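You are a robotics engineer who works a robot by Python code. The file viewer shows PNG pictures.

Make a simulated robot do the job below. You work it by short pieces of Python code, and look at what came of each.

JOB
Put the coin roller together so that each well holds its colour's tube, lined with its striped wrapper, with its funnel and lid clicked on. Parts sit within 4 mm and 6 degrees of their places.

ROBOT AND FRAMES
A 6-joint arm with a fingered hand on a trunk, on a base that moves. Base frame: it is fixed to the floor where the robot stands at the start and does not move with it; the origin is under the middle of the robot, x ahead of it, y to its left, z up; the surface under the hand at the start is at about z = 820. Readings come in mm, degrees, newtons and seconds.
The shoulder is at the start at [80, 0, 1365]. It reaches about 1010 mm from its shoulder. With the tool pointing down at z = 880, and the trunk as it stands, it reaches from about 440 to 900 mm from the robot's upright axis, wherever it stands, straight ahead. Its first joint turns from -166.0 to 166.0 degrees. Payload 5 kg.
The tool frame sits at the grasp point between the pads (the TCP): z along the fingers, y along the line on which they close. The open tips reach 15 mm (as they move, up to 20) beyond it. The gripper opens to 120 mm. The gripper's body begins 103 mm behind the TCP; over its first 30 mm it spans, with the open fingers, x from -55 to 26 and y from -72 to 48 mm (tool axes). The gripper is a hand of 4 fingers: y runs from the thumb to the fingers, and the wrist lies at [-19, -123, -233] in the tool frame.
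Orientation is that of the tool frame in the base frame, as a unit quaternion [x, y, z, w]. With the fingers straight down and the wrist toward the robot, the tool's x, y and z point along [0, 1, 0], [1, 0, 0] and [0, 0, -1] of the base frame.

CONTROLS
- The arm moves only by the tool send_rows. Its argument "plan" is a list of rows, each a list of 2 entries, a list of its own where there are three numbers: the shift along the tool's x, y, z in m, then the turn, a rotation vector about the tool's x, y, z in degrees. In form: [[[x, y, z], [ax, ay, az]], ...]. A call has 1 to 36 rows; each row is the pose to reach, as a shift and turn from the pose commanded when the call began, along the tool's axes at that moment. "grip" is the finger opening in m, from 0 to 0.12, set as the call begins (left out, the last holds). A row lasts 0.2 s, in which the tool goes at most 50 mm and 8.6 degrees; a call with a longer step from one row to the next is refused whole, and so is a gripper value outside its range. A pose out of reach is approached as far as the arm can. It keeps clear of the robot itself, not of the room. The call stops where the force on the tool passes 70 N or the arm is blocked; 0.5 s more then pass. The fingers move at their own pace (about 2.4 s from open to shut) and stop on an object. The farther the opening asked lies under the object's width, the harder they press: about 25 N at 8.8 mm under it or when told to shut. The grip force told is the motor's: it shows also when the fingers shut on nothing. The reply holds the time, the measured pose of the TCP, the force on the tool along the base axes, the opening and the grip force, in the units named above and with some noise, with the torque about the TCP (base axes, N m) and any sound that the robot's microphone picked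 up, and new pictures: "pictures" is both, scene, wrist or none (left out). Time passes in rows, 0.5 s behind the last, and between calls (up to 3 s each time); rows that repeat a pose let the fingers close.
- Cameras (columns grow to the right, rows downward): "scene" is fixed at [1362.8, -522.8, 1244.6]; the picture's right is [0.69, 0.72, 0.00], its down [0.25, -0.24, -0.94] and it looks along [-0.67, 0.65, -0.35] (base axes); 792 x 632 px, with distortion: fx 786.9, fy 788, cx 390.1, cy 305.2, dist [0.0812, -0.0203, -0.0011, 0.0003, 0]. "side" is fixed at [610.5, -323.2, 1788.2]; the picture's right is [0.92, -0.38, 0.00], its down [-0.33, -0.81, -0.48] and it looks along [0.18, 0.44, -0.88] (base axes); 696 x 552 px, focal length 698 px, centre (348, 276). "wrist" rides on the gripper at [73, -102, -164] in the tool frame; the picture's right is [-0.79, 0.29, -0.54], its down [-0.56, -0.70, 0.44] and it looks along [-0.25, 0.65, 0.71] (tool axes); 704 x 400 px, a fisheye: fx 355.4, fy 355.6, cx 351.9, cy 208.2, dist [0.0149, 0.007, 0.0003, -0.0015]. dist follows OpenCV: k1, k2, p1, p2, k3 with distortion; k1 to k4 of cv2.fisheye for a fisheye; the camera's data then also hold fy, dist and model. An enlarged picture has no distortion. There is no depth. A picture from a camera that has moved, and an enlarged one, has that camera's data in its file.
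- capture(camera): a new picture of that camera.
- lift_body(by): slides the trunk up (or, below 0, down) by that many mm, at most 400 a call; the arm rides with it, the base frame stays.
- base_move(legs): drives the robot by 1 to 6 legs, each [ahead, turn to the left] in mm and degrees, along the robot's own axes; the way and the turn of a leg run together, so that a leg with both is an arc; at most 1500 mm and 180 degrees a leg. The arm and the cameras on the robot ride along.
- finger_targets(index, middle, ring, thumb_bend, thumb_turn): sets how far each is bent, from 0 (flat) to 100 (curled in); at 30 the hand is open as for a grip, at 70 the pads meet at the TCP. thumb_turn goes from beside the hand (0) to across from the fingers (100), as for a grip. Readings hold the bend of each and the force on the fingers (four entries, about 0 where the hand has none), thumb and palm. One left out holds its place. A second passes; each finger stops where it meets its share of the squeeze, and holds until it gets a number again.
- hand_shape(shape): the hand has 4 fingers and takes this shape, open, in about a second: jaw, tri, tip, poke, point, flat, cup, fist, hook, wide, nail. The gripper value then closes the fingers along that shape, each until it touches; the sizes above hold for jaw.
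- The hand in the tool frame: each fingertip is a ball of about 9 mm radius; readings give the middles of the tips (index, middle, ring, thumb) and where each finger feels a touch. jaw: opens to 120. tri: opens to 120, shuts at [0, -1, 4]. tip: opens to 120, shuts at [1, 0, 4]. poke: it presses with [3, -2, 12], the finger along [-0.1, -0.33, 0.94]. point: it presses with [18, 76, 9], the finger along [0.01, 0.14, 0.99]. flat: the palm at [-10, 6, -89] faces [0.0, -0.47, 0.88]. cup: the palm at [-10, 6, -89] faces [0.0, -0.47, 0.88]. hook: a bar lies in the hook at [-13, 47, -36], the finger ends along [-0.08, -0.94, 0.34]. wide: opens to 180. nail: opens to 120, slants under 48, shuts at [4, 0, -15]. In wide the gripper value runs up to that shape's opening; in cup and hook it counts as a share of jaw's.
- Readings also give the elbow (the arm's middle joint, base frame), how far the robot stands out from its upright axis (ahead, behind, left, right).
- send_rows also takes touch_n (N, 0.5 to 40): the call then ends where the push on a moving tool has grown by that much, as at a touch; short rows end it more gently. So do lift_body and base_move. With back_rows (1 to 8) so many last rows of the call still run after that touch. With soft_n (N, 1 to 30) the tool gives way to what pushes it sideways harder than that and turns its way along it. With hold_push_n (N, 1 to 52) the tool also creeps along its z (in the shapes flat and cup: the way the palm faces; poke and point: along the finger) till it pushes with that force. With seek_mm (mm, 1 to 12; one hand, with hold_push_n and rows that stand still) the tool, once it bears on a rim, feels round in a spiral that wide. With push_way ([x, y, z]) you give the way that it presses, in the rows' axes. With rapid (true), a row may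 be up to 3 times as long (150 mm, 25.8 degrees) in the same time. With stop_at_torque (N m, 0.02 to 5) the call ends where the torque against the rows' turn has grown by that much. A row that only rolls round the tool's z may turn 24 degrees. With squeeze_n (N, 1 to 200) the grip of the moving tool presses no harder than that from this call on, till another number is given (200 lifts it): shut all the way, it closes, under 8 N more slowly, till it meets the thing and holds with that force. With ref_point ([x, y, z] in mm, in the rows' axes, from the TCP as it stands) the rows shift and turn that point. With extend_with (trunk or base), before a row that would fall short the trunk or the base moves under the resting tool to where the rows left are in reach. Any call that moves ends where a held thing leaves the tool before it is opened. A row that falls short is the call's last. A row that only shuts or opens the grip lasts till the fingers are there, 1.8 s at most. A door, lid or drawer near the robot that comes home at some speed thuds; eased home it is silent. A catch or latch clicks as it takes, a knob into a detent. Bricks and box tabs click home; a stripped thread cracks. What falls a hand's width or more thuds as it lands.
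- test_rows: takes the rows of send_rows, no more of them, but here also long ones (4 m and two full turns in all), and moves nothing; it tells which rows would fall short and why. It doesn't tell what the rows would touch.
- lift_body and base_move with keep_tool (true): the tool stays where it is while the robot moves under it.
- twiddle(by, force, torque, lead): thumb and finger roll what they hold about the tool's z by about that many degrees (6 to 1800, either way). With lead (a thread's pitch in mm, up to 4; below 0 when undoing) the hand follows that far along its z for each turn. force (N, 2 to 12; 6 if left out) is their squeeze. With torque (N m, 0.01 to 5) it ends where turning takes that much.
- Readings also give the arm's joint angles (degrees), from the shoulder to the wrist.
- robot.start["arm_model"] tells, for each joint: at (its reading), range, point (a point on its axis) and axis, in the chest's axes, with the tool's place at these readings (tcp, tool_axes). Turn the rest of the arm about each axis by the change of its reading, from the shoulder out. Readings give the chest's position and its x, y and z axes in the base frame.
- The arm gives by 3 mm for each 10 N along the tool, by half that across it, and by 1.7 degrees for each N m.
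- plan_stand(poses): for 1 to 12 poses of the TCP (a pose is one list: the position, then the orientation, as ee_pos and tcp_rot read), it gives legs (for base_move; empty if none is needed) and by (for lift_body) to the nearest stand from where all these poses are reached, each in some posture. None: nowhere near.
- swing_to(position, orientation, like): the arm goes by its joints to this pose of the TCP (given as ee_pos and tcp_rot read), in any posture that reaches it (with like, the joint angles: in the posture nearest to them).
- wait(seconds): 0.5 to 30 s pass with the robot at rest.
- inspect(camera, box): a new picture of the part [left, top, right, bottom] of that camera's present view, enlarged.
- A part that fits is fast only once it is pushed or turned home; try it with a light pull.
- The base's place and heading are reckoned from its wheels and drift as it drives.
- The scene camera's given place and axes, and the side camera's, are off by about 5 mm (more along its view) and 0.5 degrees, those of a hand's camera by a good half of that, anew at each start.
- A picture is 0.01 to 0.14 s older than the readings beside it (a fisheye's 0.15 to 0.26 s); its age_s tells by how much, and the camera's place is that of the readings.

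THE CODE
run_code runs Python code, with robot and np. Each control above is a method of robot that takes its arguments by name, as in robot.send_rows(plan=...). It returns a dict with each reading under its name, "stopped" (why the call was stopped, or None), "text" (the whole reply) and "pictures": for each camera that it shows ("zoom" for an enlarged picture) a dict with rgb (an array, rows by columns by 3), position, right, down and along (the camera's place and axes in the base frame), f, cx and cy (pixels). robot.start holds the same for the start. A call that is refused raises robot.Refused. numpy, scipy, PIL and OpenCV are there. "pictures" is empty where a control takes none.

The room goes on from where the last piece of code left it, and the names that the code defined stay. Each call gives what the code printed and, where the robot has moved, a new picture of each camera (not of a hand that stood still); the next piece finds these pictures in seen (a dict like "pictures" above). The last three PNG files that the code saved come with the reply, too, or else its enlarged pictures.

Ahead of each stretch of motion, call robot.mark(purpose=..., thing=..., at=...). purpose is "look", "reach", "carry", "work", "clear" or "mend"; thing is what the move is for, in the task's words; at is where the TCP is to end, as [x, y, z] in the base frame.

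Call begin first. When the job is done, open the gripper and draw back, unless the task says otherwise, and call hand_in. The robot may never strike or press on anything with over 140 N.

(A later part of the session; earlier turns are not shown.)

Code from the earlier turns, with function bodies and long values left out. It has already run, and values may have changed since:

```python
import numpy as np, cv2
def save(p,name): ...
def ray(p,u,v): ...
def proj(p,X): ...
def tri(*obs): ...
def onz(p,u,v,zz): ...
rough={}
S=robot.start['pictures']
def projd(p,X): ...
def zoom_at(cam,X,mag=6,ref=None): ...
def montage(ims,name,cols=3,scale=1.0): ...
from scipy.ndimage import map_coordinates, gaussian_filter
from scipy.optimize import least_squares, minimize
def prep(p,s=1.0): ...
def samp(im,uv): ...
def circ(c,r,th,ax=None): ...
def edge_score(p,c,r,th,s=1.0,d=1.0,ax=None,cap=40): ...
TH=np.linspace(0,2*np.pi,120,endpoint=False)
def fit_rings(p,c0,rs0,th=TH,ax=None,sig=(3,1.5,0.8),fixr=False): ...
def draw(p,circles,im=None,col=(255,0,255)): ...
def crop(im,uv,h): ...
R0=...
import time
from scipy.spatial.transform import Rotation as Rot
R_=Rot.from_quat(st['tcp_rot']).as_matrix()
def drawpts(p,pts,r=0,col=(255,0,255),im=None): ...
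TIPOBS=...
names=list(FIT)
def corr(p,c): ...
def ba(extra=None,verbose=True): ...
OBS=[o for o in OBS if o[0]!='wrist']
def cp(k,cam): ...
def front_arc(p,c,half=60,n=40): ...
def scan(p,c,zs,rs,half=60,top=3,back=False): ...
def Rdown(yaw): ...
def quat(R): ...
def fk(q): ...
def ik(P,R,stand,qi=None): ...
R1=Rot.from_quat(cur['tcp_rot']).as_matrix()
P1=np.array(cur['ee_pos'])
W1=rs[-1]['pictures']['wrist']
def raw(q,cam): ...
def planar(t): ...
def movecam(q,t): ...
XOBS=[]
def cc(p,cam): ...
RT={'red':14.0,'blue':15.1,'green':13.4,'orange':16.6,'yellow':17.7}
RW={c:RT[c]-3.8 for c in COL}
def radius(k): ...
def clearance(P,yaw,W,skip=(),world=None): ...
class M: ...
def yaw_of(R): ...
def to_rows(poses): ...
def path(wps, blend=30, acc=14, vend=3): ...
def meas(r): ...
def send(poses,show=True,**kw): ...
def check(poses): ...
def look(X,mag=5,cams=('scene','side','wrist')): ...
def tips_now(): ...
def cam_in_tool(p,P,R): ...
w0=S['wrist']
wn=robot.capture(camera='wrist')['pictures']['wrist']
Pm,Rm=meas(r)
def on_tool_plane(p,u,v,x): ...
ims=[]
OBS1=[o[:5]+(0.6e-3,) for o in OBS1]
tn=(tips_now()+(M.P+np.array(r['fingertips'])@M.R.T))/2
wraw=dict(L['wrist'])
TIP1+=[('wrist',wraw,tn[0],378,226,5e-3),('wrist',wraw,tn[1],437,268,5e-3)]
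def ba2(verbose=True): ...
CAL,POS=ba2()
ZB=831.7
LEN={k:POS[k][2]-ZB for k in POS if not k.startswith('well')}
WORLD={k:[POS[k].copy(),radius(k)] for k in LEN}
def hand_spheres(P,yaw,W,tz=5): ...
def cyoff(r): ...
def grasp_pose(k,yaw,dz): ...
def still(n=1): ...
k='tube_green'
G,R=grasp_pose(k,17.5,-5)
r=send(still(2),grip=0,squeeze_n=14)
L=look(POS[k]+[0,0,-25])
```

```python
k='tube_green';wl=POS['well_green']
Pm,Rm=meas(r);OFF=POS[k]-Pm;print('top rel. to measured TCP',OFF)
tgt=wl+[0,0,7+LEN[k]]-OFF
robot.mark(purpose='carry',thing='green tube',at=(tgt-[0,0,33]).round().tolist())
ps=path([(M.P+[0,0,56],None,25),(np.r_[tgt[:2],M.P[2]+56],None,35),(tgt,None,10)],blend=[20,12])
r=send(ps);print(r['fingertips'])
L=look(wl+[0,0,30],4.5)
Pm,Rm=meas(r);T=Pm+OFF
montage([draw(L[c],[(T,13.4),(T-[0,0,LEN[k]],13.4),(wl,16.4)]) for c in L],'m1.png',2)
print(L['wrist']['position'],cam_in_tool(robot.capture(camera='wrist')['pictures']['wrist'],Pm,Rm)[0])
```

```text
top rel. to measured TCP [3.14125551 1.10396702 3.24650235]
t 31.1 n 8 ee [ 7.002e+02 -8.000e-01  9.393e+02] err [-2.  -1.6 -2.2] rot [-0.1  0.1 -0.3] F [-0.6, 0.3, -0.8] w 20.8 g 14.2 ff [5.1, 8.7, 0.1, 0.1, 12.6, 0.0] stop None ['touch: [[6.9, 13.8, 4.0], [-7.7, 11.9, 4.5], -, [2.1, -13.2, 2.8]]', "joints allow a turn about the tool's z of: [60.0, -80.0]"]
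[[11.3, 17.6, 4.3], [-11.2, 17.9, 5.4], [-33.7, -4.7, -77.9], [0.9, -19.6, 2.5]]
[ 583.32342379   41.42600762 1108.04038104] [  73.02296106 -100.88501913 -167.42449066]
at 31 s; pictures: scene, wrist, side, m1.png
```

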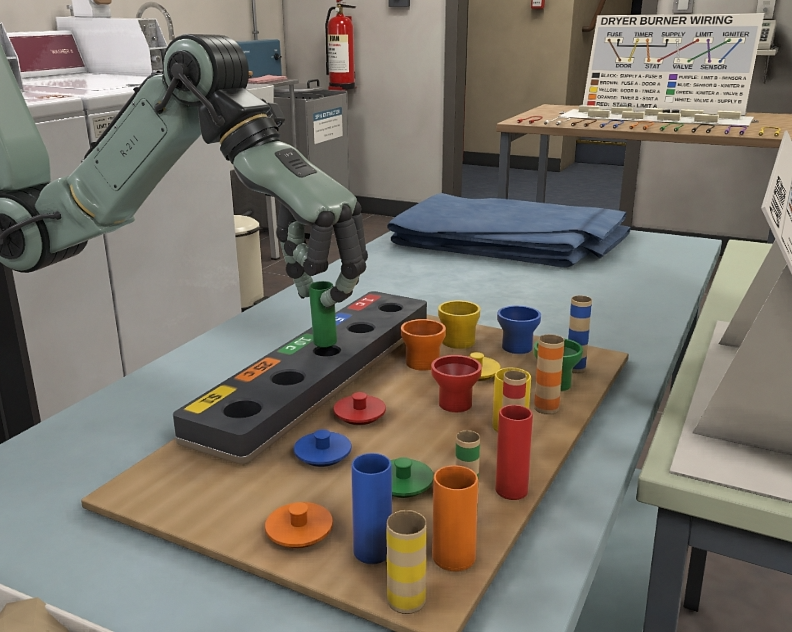

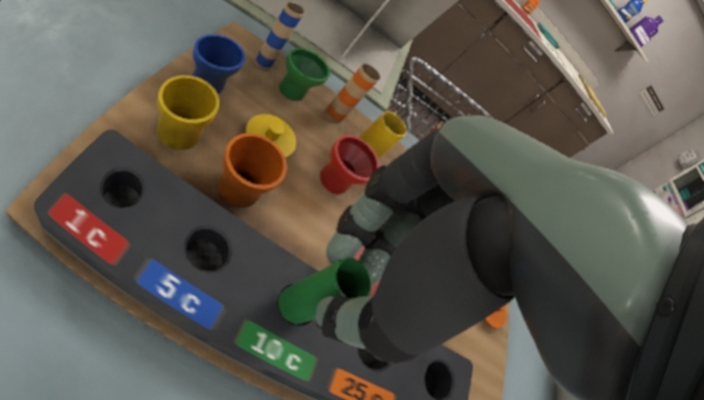

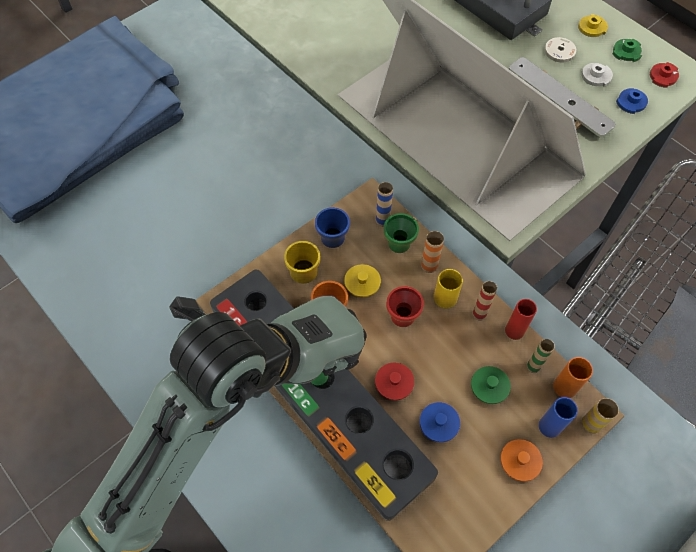

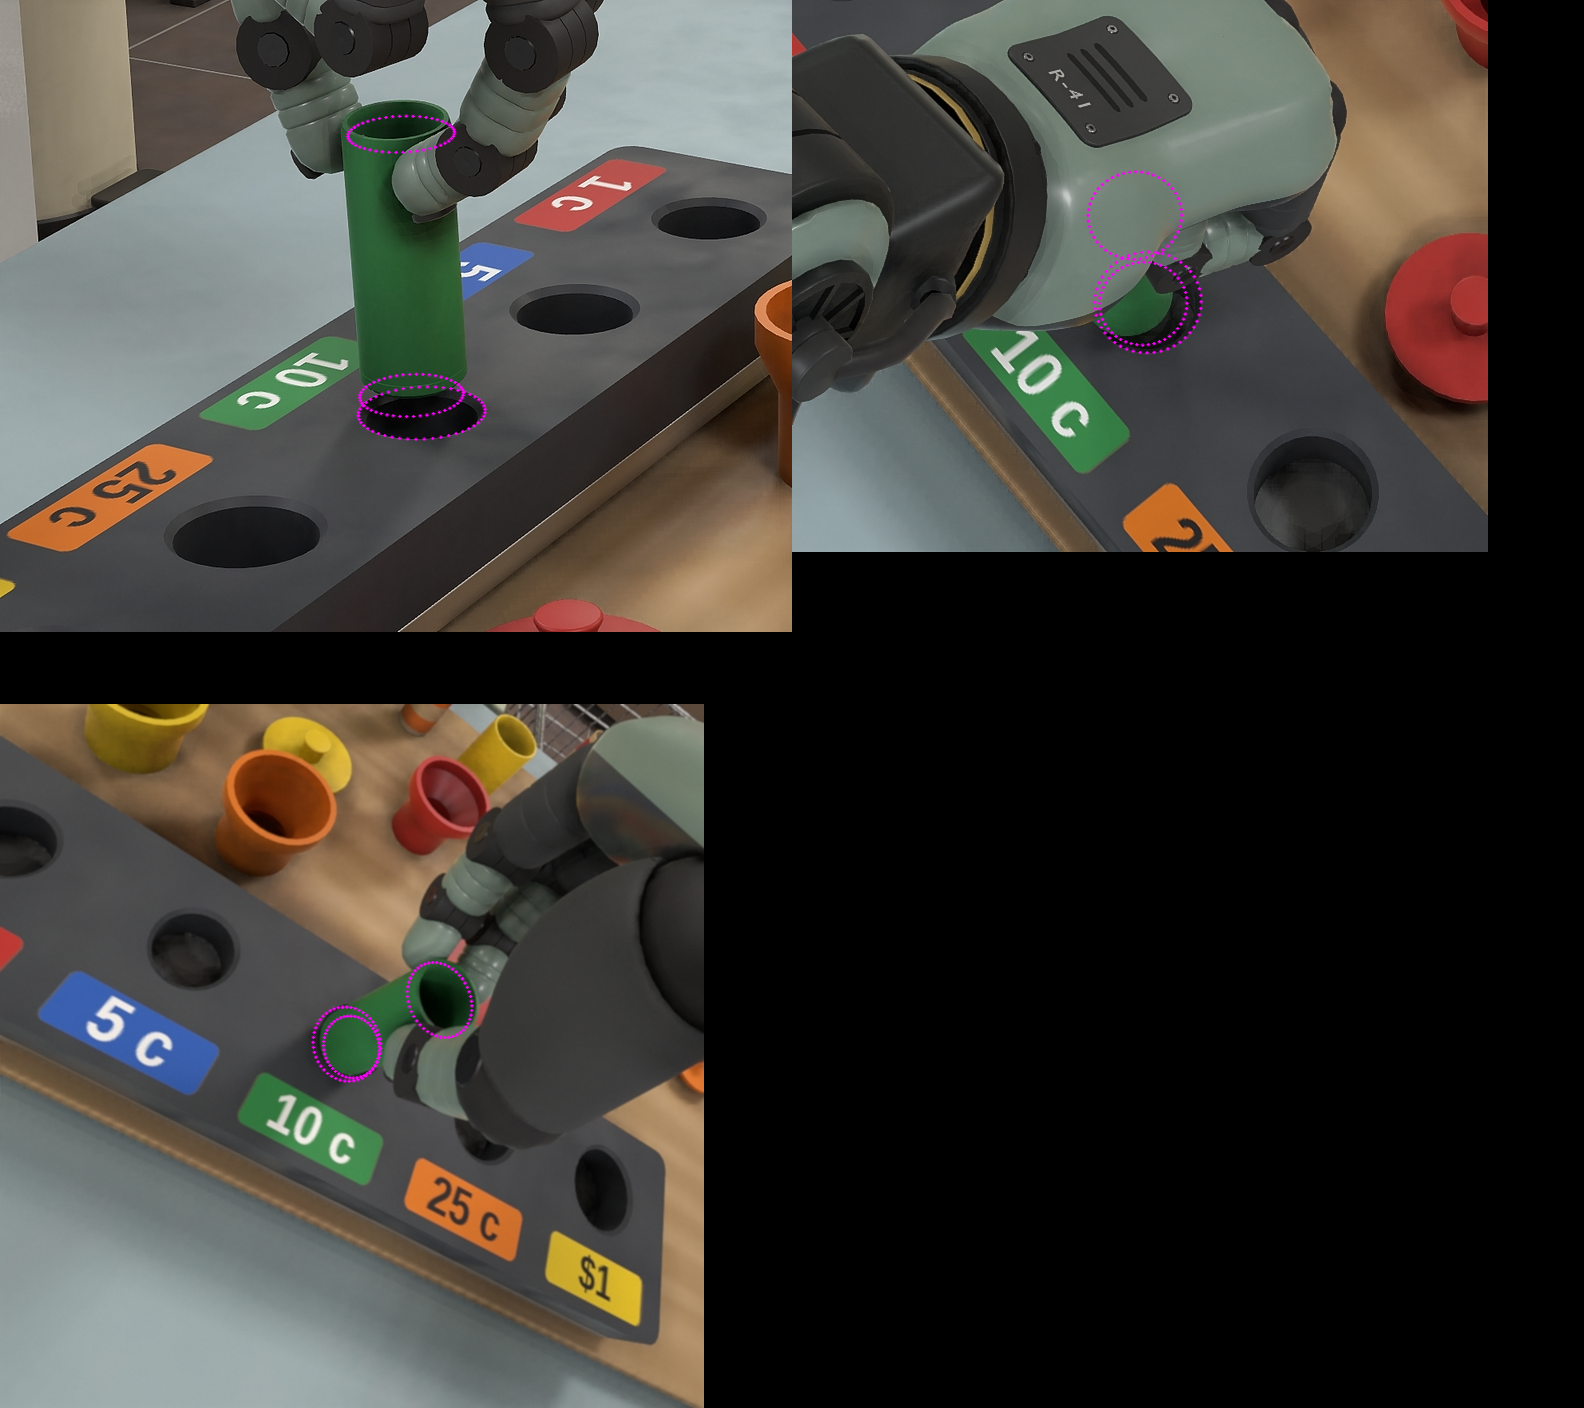

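```python
def unit(v): return np.asarray(v,float)/np.linalg.norm(v)
def curve_score(p,X,Tn,s):
    im=prep(p,s);a=proj(p,X);t=proj(p,X+Tn*0.05)-a;t/=np.linalg.norm(t,axis=1)[:,None]+1e-12
    n=np.stack([t[:,1],-t[:,0]],1)
    g=np.linalg.norm(samp(im,a+n*s)-samp(im,a-n*s),axis=1)
    H,W=im.shape[:2];ok=(a[:,0]>2)&(a[:,0]<W-3)&(a[:,1]>2)&(a[:,1]<H-3)
    return np.sum(np.where(ok,np.sqrt(np.minimum(g,70)+1),2.0))
def model_curves(model,B,ax,cam):
    # model: list of ('ring',h,r,half) or ('side',h0,h1,r); h along axis from B
    d=cam-B;e1=unit(d-ax*(d@ax));e2=np.cross(ax,e1);X=[];Tn=[]
    for m in model:
        if m[0]=='ring':
            _,h,rr,half=m;n=max(8,int(half/180*np.pi*2*rr/1.5));th=np.radians(np.linspace(-half,half,n,endpoint=half<180))
            X.append(B+ax*h+rr*(np.cos(th)[:,None]*e1+np.sin(th)[:,None]*e2));Tn.append(-np.sin(th)[:,None]*e1+np.cos(th)[:,None]*e2)
        else:
            _,h0,h1,rr=m;a=np.arccos(rr/(d@e1));hs=np.arange(h0,h1,1.5)
            for sg in(1,-1):
                X.append(B+hs[:,None]*ax+rr*(np.cos(a)*e1+sg*np.sin(a)*e2));Tn.append(np.tile(ax,(len(hs),1)))
    return np.vstack(X),np.vstack(Tn)
def model_of(k):
    t,c=k.split('_');Lk=LEN[k]
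    if t=='tube':return [('ring',Lk,RT[c],180),('ring',Lk,RT[c]-1.35,180),('side',1,Lk,RT[c]),('ring',0.5,RT[c]-.1,85)]
    if t=='wrap':return [('ring',Lk,RW[c]-.45,180),('side',1,Lk,RW[c]+.1),('ring',0.1,RW[c],85)]
    if t=='fun':return [('ring',Lk,27,180),('ring',Lk,24,180),('side',0.5,22,RT[c]+3.9),('ring',0,RT[c]+3.9,88),('side',Lk-7,Lk,27)]
    if t=='lid':return [('ring',9.3,27.9,180),('ring',6.8,27.9,85),('ring',23.2,8,180),('side',11,20,7)]
def axis_of(x): return unit([x[3]/60,x[4]/60,1])
def fit_part(k,pics,B0,ax0=(0,0,1),model=None,coarse=3,tilt=True):
    model=model or model_of(k);hm=LEN[k]/2
    def pose(x):
        ax=axis_of(x);return x[:3]-ax*hm,ax
    def f(x,smm):
        B,ax=pose(x);tot=0
        for p in pics:
            s=max(0.8,round(smm*p['f']/((B-p['position'])@p['along'])*2)/2)
            tot+=curve_score(p,*model_curves(model,B,ax,p['position']),s)
        return -tot+0.3*(x[3]**2+x[4]**2)*smm
    ax0=unit(ax0);x=np.r_[np.array(B0)+ax0*hm,ax0[0]/ax0[2]*60,ax0[1]/ax0[2]*60]
    starts=[x]
    if coarse:
        g=np.arange(-coarse,coarse+.1,1.5);c=[x+[a,b,c_,0,0] for a in g for b in g for c_ in g]
        starts=sorted(c,key=lambda x:f(x,0.8))[:3]
    out=[]
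    for x in starts:
        for smm in(0.8,0.4,0.2):
            n=5 if tilt else 3
            sim=np.vstack([x[:n],x[:n]+np.eye(n)*smm*1.5])
            x=np.r_[minimize(lambda y:f(np.r_[y,x[n:]],smm),x[:n],method='Nelder-Mead',options=dict(initial_simplex=sim,xatol=.02,fatol=.05)).x,x[n:]]
        out.append((f(x,0.2),x))
    out.sort(key=lambda o:o[0]);return pose(out[0][1])
def draw_part(p,k,B,ax,im=None,model=None):
    im=p['rgb'].copy() if im is None else im
    for u,v in proj(p,model_curves(model or model_of(k),B,ax,p['position'])[0]):
        if 0<=u<im.shape[1] and 0<=v<im.shape[0]:cv2.circle(im,(int(u*16),int(v*16)),14,(255,0,255),-1,cv2.LINE_AA,4)
    return im
def align_wrist(statics):
    # statics: list of (centre, [radii]); returns the shift of the wrist camera's place
    wn=robot.capture(camera='wrist')['pictures']['wrist'];ps=[]
    for c,rr in statics:
        u,v=projd(wn,c)[0]
        if 25<u<680 and 25<v<375: ps.append((cc(zoom_at('wrist',c,4,ref={'wrist':wn}),'wrist'),c,rr))
    def f(d,s): return -sum(edge_score(p,c-d,r_,TH,s,s) for p,c,rr in ps for r_ in rr)+0.02*d@d
    d=np.zeros(3)
    for s in(4,2,1.2):d=minimize(lambda y:f(y,s),d,method='Nelder-Mead',options=dict(initial_simplex=np.vstack([d,d+np.eye(3)*s*.2]),xatol=.02,fatol=1e-3)).x
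    return d,len(ps),wn
def tcp_from_cam(wn): return wn['position']-M.R@[73,-102,-164]
d,n,wn=align_wrist([(POS['well_'+c],[RT[c]+3]) for c in('red','blue','yellow')]+[(POS['fun_'+c],[24,27]) for c in('orange','yellow','red')])
print('wrist shift',d.round(2),n,'tcp from cam',tcp_from_cam(wn).round(1),'cmd',M.P.round(1))
L['wrist']['position']=L['wrist']['position']+d
B0=M.P+OFF-[0,0,LEN[k]-2]
for cams in(['scene','side','wrist'],['scene','side'],['scene','wrist']):
    B,ax=fit_part(k,[L[c] for c in cams],B0)
    print(cams,'bottom-well',(B-wl).round(2),'top-well',(B+ax*LEN[k]-wl).round(2),'tilt',np.degrees(ax[:2]).round(2))
B,ax=fit_part(k,list(L.values()),B0)
montage([draw_part(L[c],k,B,ax) for c in L],'m1.png',2)
```

```text
wrist shift [-1.58  0.65 -2.45] 5 tcp from cam [7.016e+02 4.000e-01 9.428e+02] cmd [7.022e+02 8.000e-01 9.415e+02]
['scene', 'side', 'wrist'] bottom-well [-5.6   1.64  8.07] top-well [-3.59 -0.66 80.05] tilt [ 1.59 -1.83]
['scene', 'side'] bottom-well [ 1.89 -3.56 11.92] top-well [ 3.89 -8.11 83.79] tilt [ 1.59 -3.61]
['scene', 'wrist'] bottom-well [-6.59  2.59  7.96] top-well [-3.6  -0.82 79.86] tilt [ 2.37 -2.72]
at 31 s; pictures: m1.png
```

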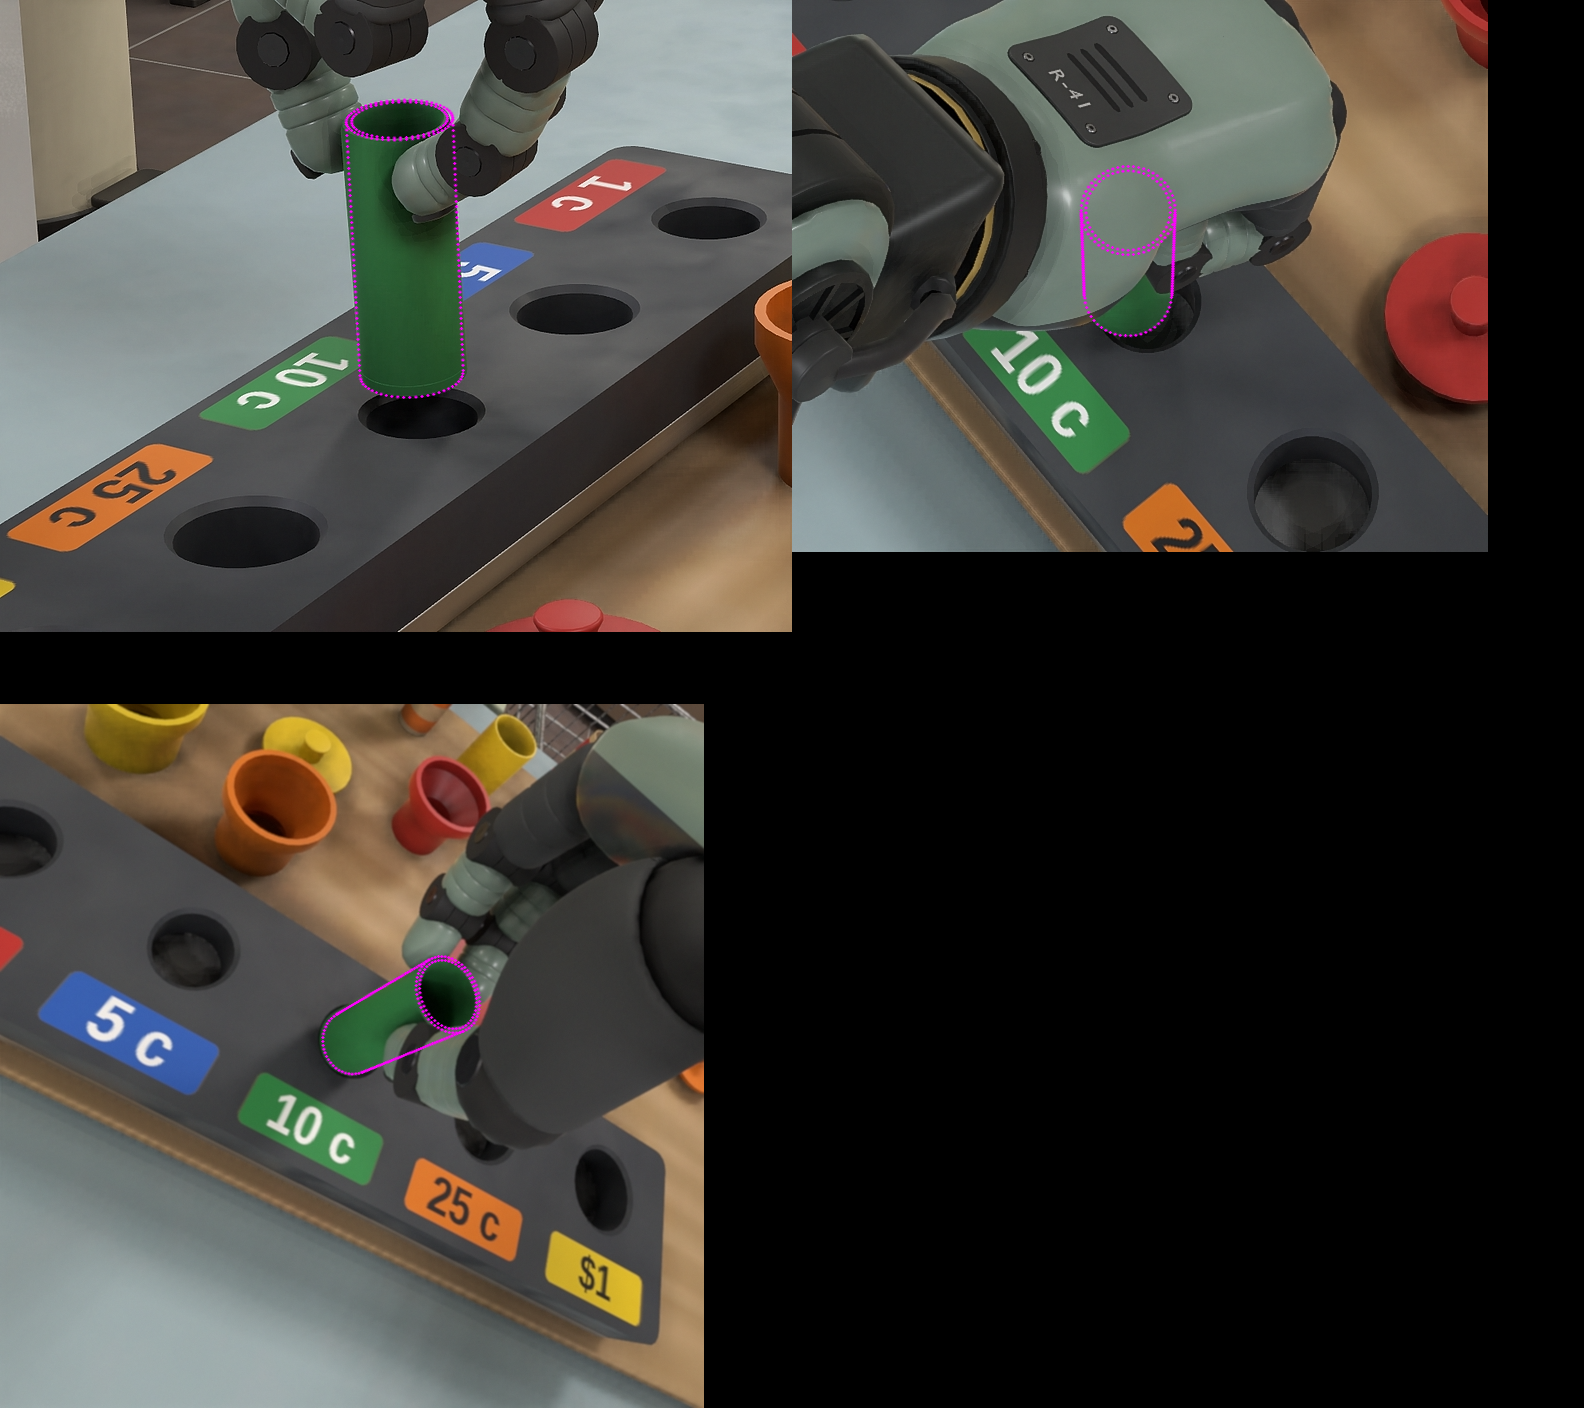

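```python
HUE={'red':358,'blue':222,'green':135,'orange':24,'yellow':50}
def maskimg(p,col,s):
    key='_m%s%g'%(col,s)
    if key not in p:
        hsv=cv2.cvtColor(cv2.GaussianBlur(p['rgb'].astype(np.float32)/255,(0,0),0.6),cv2.COLOR_RGB2HSV)
        dh=np.abs((hsv[...,0]-HUE[col]+180)%360-180);tol={'red':14,'blue':22,'green':28,'orange':10,'yellow':10}[col]
        s0={'red':.5,'blue':.42,'green':.38,'orange':.66,'yellow':.62}[col]
        m=np.clip((tol+4-dh)/8,0,1)*np.clip((hsv[...,1]-s0+.1)/.2,0,1)*np.clip((hsv[...,2]-.08)/.08,0,1)
        p[key]=gaussian_filter(m,s)
    return p[key]
def curve_score2(p,X,Tn,s,col,centre):
    im=prep(p,s);a=proj(p,X);t=proj(p,X+Tn*0.05)-a;t/=np.linalg.norm(t,axis=1)[:,None]+1e-12
    n=np.stack([t[:,1],-t[:,0]],1)
    g=np.linalg.norm(samp(im,a+n*s)-samp(im,a-n*s),axis=1)
    H,W=im.shape[:2];ok=(a[:,0]>2)&(a[:,0]<W-3)&(a[:,1]>2)&(a[:,1]<H-3)
    sc_=np.sqrt(np.minimum(g,70)+1)
    if col:
        m=maskimg(p,col,s);n=n*np.sign(np.sum(n*(a-proj(p,centre)),1))[:,None]
        mi=map_coordinates(m,(a-n*s*1.3)[:,::-1].T,order=1,mode='nearest');mo=map_coordinates(m,(a+n*s*1.3)[:,::-1].T,order=1,mode='nearest')
        sc_=2+(sc_-2)*(0.15+0.85*np.maximum(mi,mo))+3*(mi-mo)
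    return np.sum(np.where(ok,sc_,2.0))
from scipy.optimize import differential_evolution
def fit_part(k,pics,B0,ax0=(0,0,1),model=None,rng=(5,5,4),trng=5,seed=0,usecol=True):
    model=model or model_of(k);hm=LEN[k]/2;col=k.split('_')[1] if (usecol and not k.startswith('wrap')) else None
    def pose(x):
        ax=axis_of(x);return x[:3]-ax*hm,ax
    def f(x,smm):
        B,ax=pose(x);tot=0
        for p in pics:
            s=max(0.8,round(smm*p['f']/((B0-p['position'])@p['along'])*2)/2)
            tot+=curve_score2(p,*model_curves(model,B,ax,p['position']),s,col,x[:3])
        return -tot+0.1*(x[3]**2+x[4]**2)
    ax0=unit(ax0);x=np.r_[np.array(B0)+ax0*hm,ax0[0]/ax0[2]*60,ax0[1]/ax0[2]*60]
    w=np.r_[rng,trng+1e-3,trng+1e-3]
    de=differential_evolution(f,list(zip(x-w,x+w)),args=(0.45,),popsize=9,maxiter=45,tol=1e-4,seed=seed,polish=False,x0=x,recombination=0.9)
    x=de.x;n=5 if trng else 3
    for smm in(0.3,0.2):
        sim=np.vstack([x[:n],x[:n]+np.eye(n)*smm])
        x=np.r_[minimize(lambda y:f(np.r_[y,x[n:]],smm),x[:n],method='Nelder-Mead',options=dict(initial_simplex=sim,xatol=.02,fatol=.05)).x,x[n:]]
    fit_part.score=-f(x,0.2)
    return pose(x)
t0=time.time()
for cams in(['scene','side','wrist'],['scene','side'],['scene','wrist']):
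    B,ax=fit_part(k,[L[c] for c in cams],B0-[2,0,0])
    print(cams,'bottom-well',(B-wl).round(2),'top-well',(B+ax*LEN[k]-wl).round(2),'tilt',np.degrees(ax[:2]).round(2),fit_part.score)
    if len(cams)==3:Bf,axf=B,ax
print(time.time()-t0)
montage([cv2.resize(crop(draw_part(L[c],k,Bf,axf),proj(L[c],Bf+axf*36),170),None,fx=2,fy=2,interpolation=cv2.INTER_CUBIC) for c in L]+[cv2.resize(crop(np.repeat((maskimg(L[c],'green',0.8)*255).astype(np.uint8)[...,None],3,2),proj(L[c],Bf+axf*36),170),None,fx=2,fy=2) for c in L],'m1.png',3,0.8)
```

```text
['scene', 'side', 'wrist'] bottom-well [-6.18  2.47  7.77] top-well [-4.64 -1.24 79.71] tilt [ 1.22 -2.96] 2790.2833420727784
['scene', 'side'] bottom-well [-5.26  1.95  8.15] top-well [-3.88 -1.87 80.08] tilt [ 1.1  -3.04] 1859.115283727564
['scene', 'wrist'] bottom-well [-6.24  2.72  7.79] top-well [-4.69 -1.26 79.71] tilt [ 1.24 -3.17] 2310.2146187071958
16.348598957061768
at 31 s; pictures: m1.png
```

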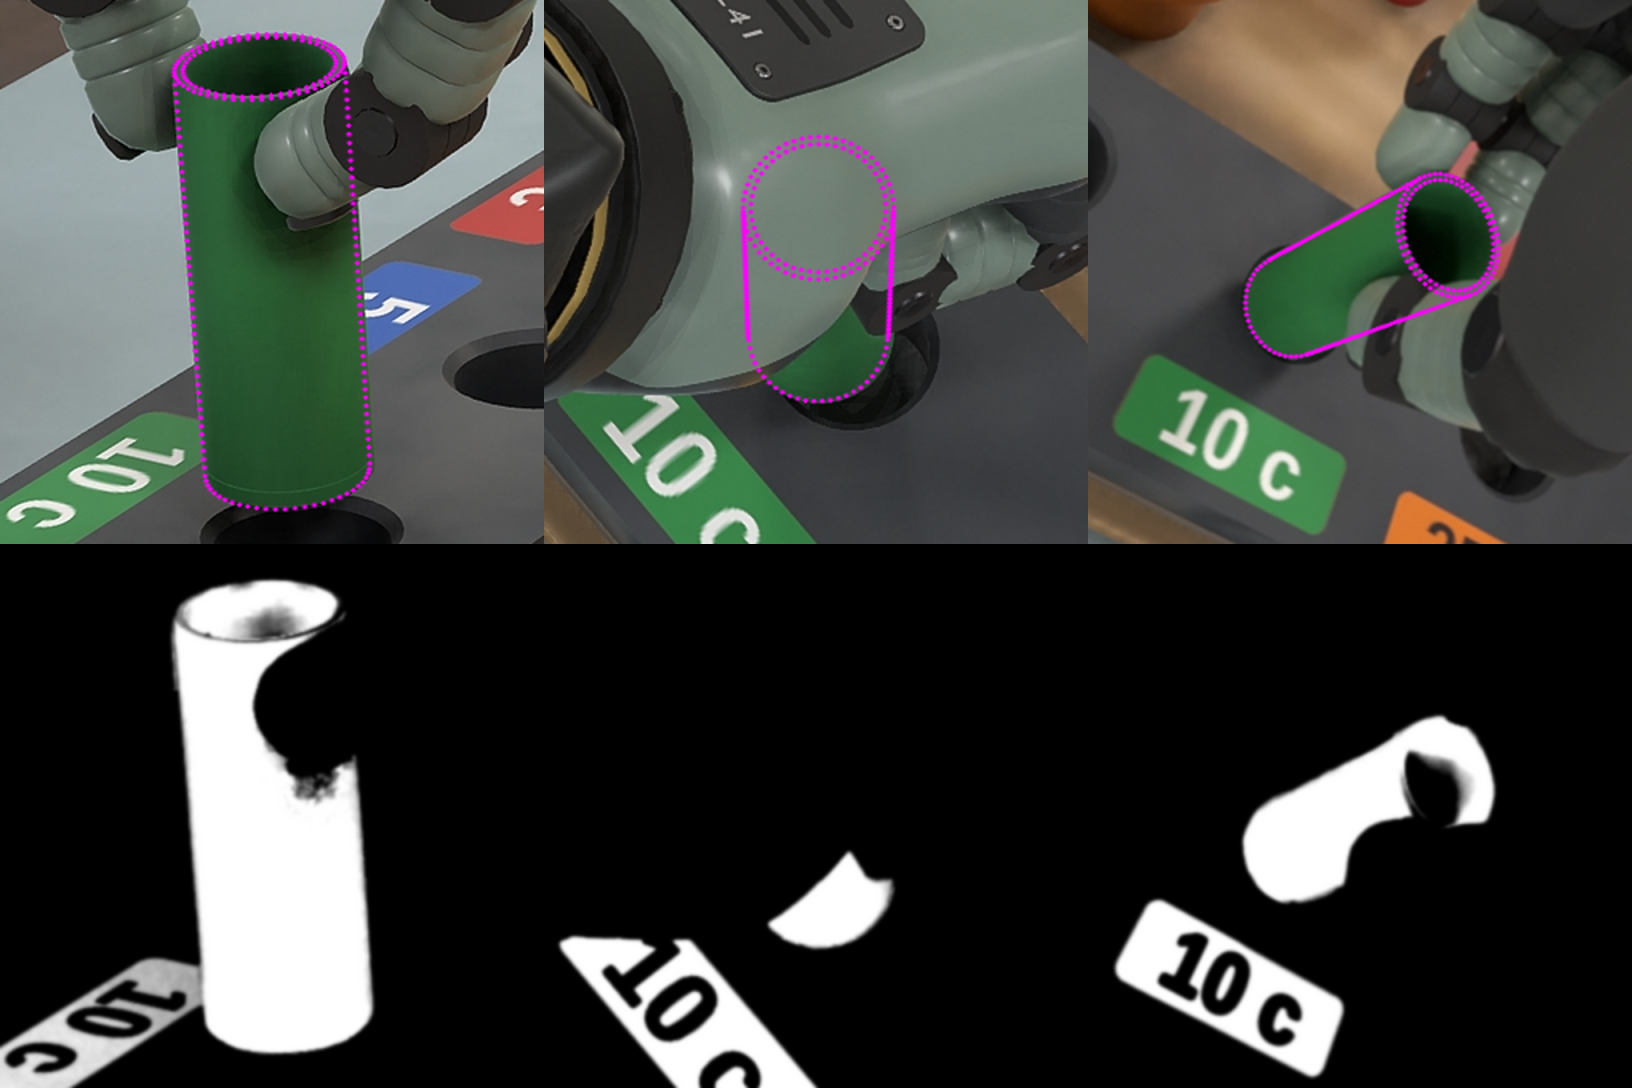

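```python
def aligned(B,ax,target):
    v=np.cross(ax,[0,0,1.]);Rc=Rot.from_rotvec(v/max(np.linalg.norm(v),1e-9)*np.arcsin(np.linalg.norm(v))).as_matrix()
    return np.array(target)+Rc@(M.P-B),Rc@M.R
B=Bf+[0.4,-0.25,0.15];ax=axf
Pa,Ra=aligned(B,ax,wl+[0,0,2.5])
ps=path([(Pa,Ra,5),(Pa-[0,0,20],None,5),(Pa-[0,0,32],None,3)],blend=1.5,vend=2)
r=send(ps,touch_n=6);print(r['fingertips'],r['torque'],'sank',Pa[2]-2.5-r['ee_pos'][2])
L=look(wl+[0,0,25],4.5)
montage([draw(L[c],[(wl+[0,0,LEN[k]-26],13.4),(wl,16.4)]) for c in L],'m1.png',2)
```

```text
t 34.3 n 12 ee [7.058e+02 8.000e-01 9.093e+02] err [-0.7 -1.2  5.1] rot [-0.  -0.3  0. ] F [-0.1, -0.1, 0.4] w 21.2 g 13.8 ff [4.5, 8.7, 0.0, 0.0, 12.4, 0.1] stop stopped in row 12: the force on the tool changed by as much as was asked; the commanded pose now lies on the row's line, as far along as the tool got ['touch: [[7.7, 11.2, 4.0], [-8.2, 12.1, 4.4], -, [0.7, -12.8, 2.5]]', "joints allow a turn about the tool's z of: [70.0, -90.0]", "stopped in row 12: the force on the tool changed by as much as was asked; the commanded pose now lies on the row's line, as far along as the tool got"]
[[11.3, 17.6, 4.3], [-11.5, 16.7, 4.1], [-33.7, -4.7, -77.9], [0.1, -19.7, 3.5]] [-0.02, 0.04, 0.01] sank 24.372412183919096
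at 34 s; pictures: scene, wrist, side, m1.png
```

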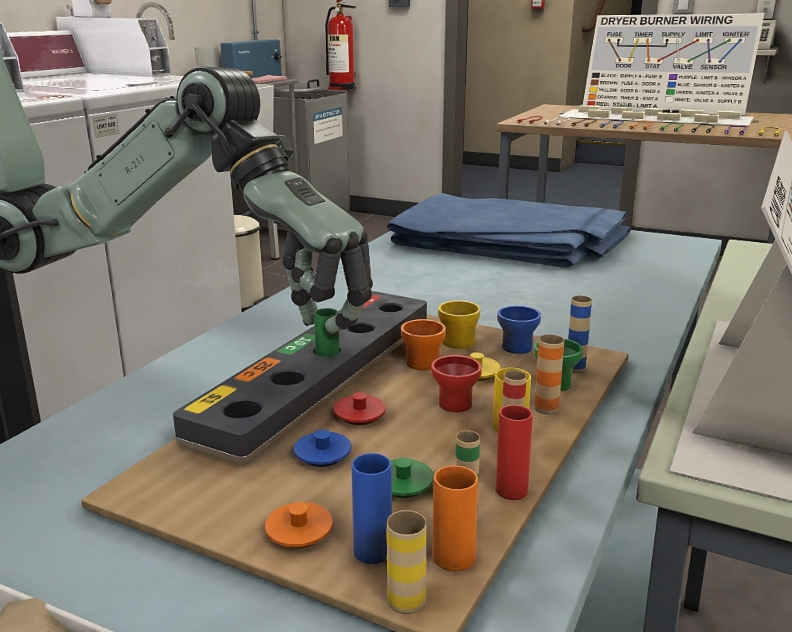

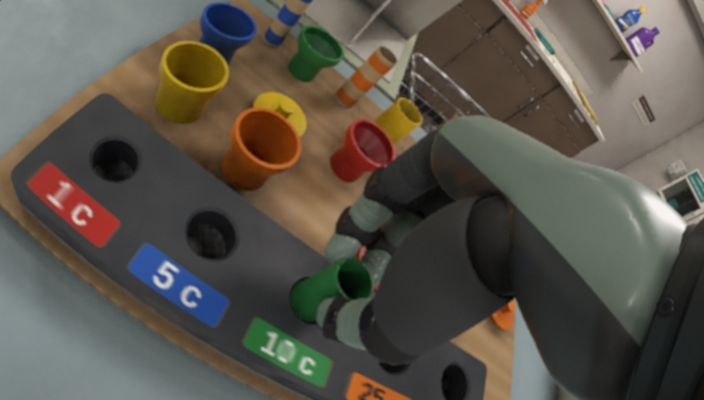

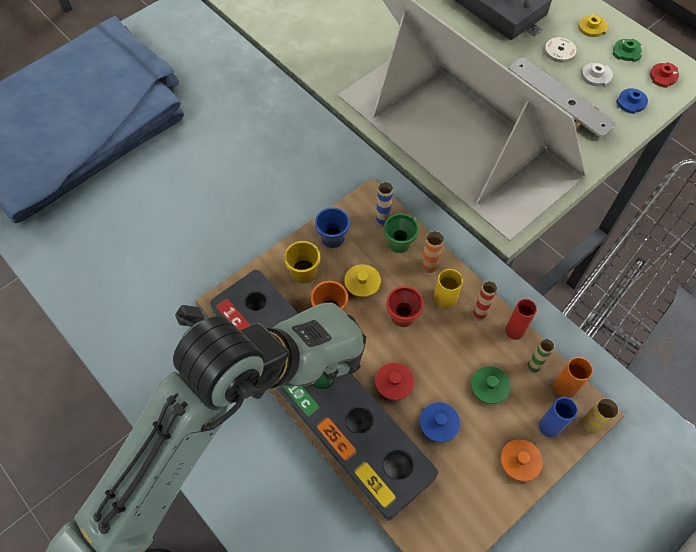

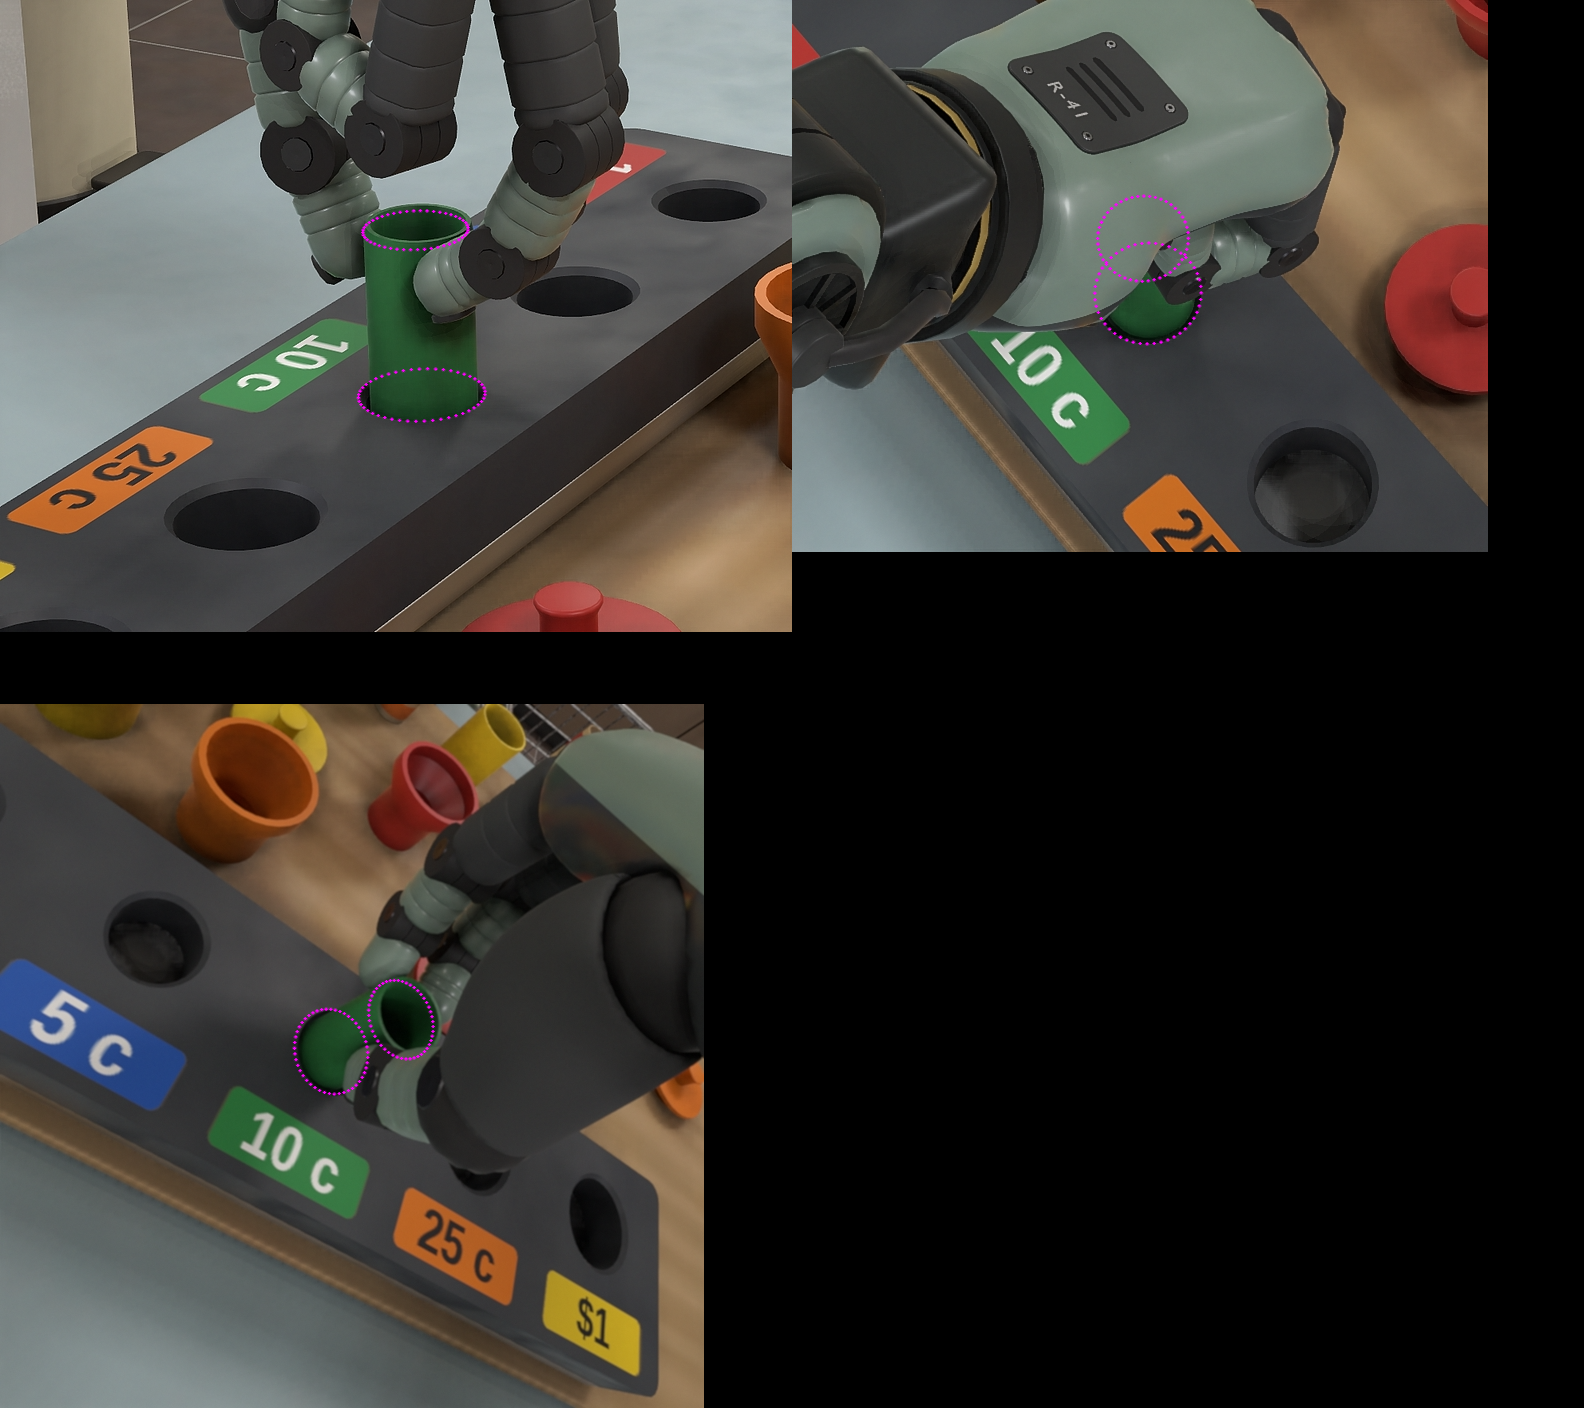

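```python
def send(poses,show=True,**kw):
    if 'grip' in kw: kw['grip']=kw['grip']/1000
    P0=M.P.copy();r=robot.send_rows(plan=to_rows(poses),**kw);M.last=r
    Pm,Rm=meas(r)
    if not r['stopped'] and not any(k in kw for k in('hold_push_n','soft_n','seek_mm')): M.P,M.R=np.array(poses[-1][0],float),poses[-1][1]
    elif r['stopped'] and 'stopped in row' in r['stopped'] and not any(k in kw for k in('hold_push_n','soft_n','seek_mm','back_rows')):
        i=int(r['stopped'].split('stopped in row ')[1].split(':')[0].split()[0])-1
        a=P0 if i==0 else np.array(poses[i-1][0]);b=np.array(poses[i][0]);dd=unit(b-a+1e-9)
        M.P=a+dd*((Pm-a)@dd);M.R=poses[i][1]
    else: M.P,M.R=Pm,poses[-1][1]
    if show:
        extra=[l for l in r['text'].split('\n') if l.split(':')[0] not in('clock','ee_pos','tcp_rot','ft_force','torque','grip_width','grip_force','shape','bend','finger forces','fingertips','joint angles','elbow','trunk travel left (down, up)','robot x, y, heading','stands out','chest position','chest axes',"joints allow a turn about the tool's z of")]
        print('t',r['clock'],'n',len(poses),'ee',Pm.tolist(),'err',(Pm-poses[-1][0]).round(1),'rot',Rot.from_matrix(Rm@poses[-1][1].T).as_rotvec(degrees=True).round(1),'F',r['ft_force'],'w',r['grip_width'],'g',r['grip_force'],'ff',r['finger forces'],[e[:110] for e in extra])
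    return r
np.set_printoptions(suppress=True)
M.P=np.r_[Pa[:2],M.P[2]]
WORLD['tube_green']=[wl+[0,0,LEN[k]-25.5],13.4]
gone=['tube_green']
for k in ['tube_orange','tube_blue','tube_red','wrap_green','wrap_red','tube_yellow','wrap_yellow','wrap_orange','wrap_blue','fun_orange','fun_blue','fun_yellow','fun_red','fun_green']:
    gone.append(k);W=2*radius(k)+11;P=POS[k]+[0,0,-5]
    print(k,[(yaw,clearance(P,yaw,W,gone)[0]) for yaw in(-30,-15,-7,0,8,17,30,45)],clearance(P,0,W,gone)[1])
wn=robot.capture(camera='wrist')['pictures']['wrist'];print(tcp_from_cam(wn),M.P)
```

```text
tube_orange [(-30, 6.6), (-15, 15.9), (-7, 20.9), (0, 16.3), (8, 11.2), (17, 6.2), (30, 1.5), (45, 0.7)] tube_blue
tube_blue [(-30, 2.2), (-15, 3.6), (-7, 2.2), (0, 2.1), (8, 3.0), (17, 5.7), (30, 12.2), (45, 19.4)] wrap_yellow
tube_red [(-30, 5.4), (-15, 13.7), (-7, 18.7), (0, 23.1), (8, 28.3), (17, 33.1), (30, 30.7), (45, 22.1)] wrap_red
wrap_green [(-30, 51.3), (-15, 54.0), (-7, 53.3), (0, 53.0), (8, 53.1), (17, 53.8), (30, 55.7), (45, 59.1)] lid_green
wrap_red [(-30, 15.6), (-15, 18.9), (-7, 21.3), (0, 23.6), (8, 26.5), (17, 29.8), (30, 32.8), (45, 26.6)] tube_yellow
tube_yellow [(-30, 12.0), (-15, 6.6), (-7, 4.9), (0, 4.2), (8, 4.4), (17, 5.9), (30, 10.1), (45, 5.9)] fun_red
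wrap_yellow [(-30, 85.2), (-15, 81.4), (-7, 80.2), (0, 79.7), (8, 79.7), (17, 80.5), (30, 83.1), (45, 87.8)] lid_orange
wrap_orange [(-30, 19.7), (-15, 23.2), (-7, 25.7), (0, 28.0), (8, 30.9), (17, 33.2), (30, 28.0), (45, 22.7)] fun_green
wrap_blue [(-30, 23.7), (-15, 25.0), (-7, 26.3), (0, 27.7), (8, 29.6), (17, 32.0), (30, 29.6), (45, 26.6)] fun_green
fun_orange [(-30, 13.5), (-15, 12.4), (-7, 14.1), (0, 13.3), (8, 12.2), (17, 13.1), (30, 12.4), (45, 13.9)] lid_yellow
fun_blue [(-30, 10.5), (-15, 9.0), (-7, 11.2), (0, 6.4), (8, 1.2), (17, -3.1), (30, -5.4), (45, -3.3)] fun_yellow
fun_yellow [(-30, 26.6), (-15, 27.8), (-7, 31.4), (0, 35.8), (8, 42.1), (17, 49.0), (30, 58.3), (45, 65.7)] lid_yellow
fun_red [(-30, 39.1), (-15, 48.9), (-7, 54.5), (0, 59.4), (8, 61.1), (17, 52.3), (30, 41.1), (45, 32.3)] lid_yellow
fun_green [(-30, 61.9), (-15, 51.7), (-7, 46.8), (0, 43.0), (8, 39.5), (17, 36.7), (30, 35.6), (45, 38.8)] lid_yellow
[704.8812608    0.60975544 907.30847693] [706.53630054   2.04508087 909.3       ]
at 34 s; pictures: none, as the robot has not moved
```

```python
def release(w,thing):
    robot.mark(purpose='clear',thing=thing,at=(M.P+[0,0,40]).round().tolist())
    return send(still(1),grip=w)
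def reach(k,yaw,dz,W,zc,stop_above=0,thing=None):
    G,R=grasp_pose(k,yaw,dz)
    robot.mark(purpose='reach',thing=thing or nice(k),at=G.round().tolist())
    up=np.r_[M.P[:2],zc];ov=np.r_[G[:2],max(zc,G[2]+stop_above+8)]
    hi=max(zc-M.P[2]-22,5);hi2=max(ov[2]-G[2]-24,5)
    ps=path([(up,Rdown(yaw_of(M.R)),25),(ov,R,46),(G+[0,0,stop_above],R,16)],blend=[hi,hi2])
    bad=check(ps);assert not bad,bad
    # clearance along the way, against everything but the target and the part just left
    return ps,G,R
def nice(k):
    t,c=k.split('_');return c+' '+{'tube':'tube','wrap':'striped wrapper','fun':'funnel','lid':'lid'}[t]
def path_clear(ps,W,skip=()):
    best=(99,None)
    prev=M.P
    for p,R in ps:
        for a in(0.33,0.66,1):
            c=clearance(prev+(p-prev)*a,yaw_of(R),W,skip)
            if c[0]<best[0]:best=c
        prev=p
    return best
r=release(40,'green tube')
k='tube_orange'
ps,G,R=reach(k,-7,-5,45,958,stop_above=25)
print(path_clear(ps,44,[k]),path_clear(ps,44,[k,'tube_green']))
r=send(ps,grip=45)
L=look(POS[k]+[0,0,5],4)
tp=M.P+np.array(r['fingertips'])@M.R.T
d,n,wn=align_wrist([(POS[j],R0[j]) for j in('tube_red','wrap_green','wrap_red','tube_yellow','fun_red','lid_green')])
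print('wrist shift',d.round(2),n,'tcp from cam',(tcp_from_cam(wn)+d).round(1),'cmd',M.P.round(1))
montage([draw(L[c],[(POS[k],16.6)],drawpts(L[c],tp,9)) for c in L],'m1.png',2)
```

```text
t 35.9 n 1 ee [706.2, 0.9, 908.8] err [-0.3 -1.1 -0.5] rot [-0.1 -0.4 -0.2] F [-0.2, 0.7, 0.3] w 40.8 g 0.0 ff [0.0, 0.1, 0.0, 0.0, 0.0, 0.1] ['mean force: [-0.27, -0.12, 0.47]']
(5.9, 'tube_green') (22.6, 'wrap_green')
t 39.2 n 14 ee [1022.4, -134.6, 927.2] err [-1.  -1.6  1.6] rot [ 0.1 -0.1  0. ] F [-0.2, 0.0, 0.4] w 45.2 g 0.1 ff [0.0, 0.1, 0.0, 0.0, 0.0, 0.0] []
wrist shift [-0.98 -0.47 -0.44] 3 tcp from cam [1022.2 -134.6  926.2] cmd [1023.4 -133.   925.6]
at 39 s; pictures: scene, wrist, side, m1.png
```

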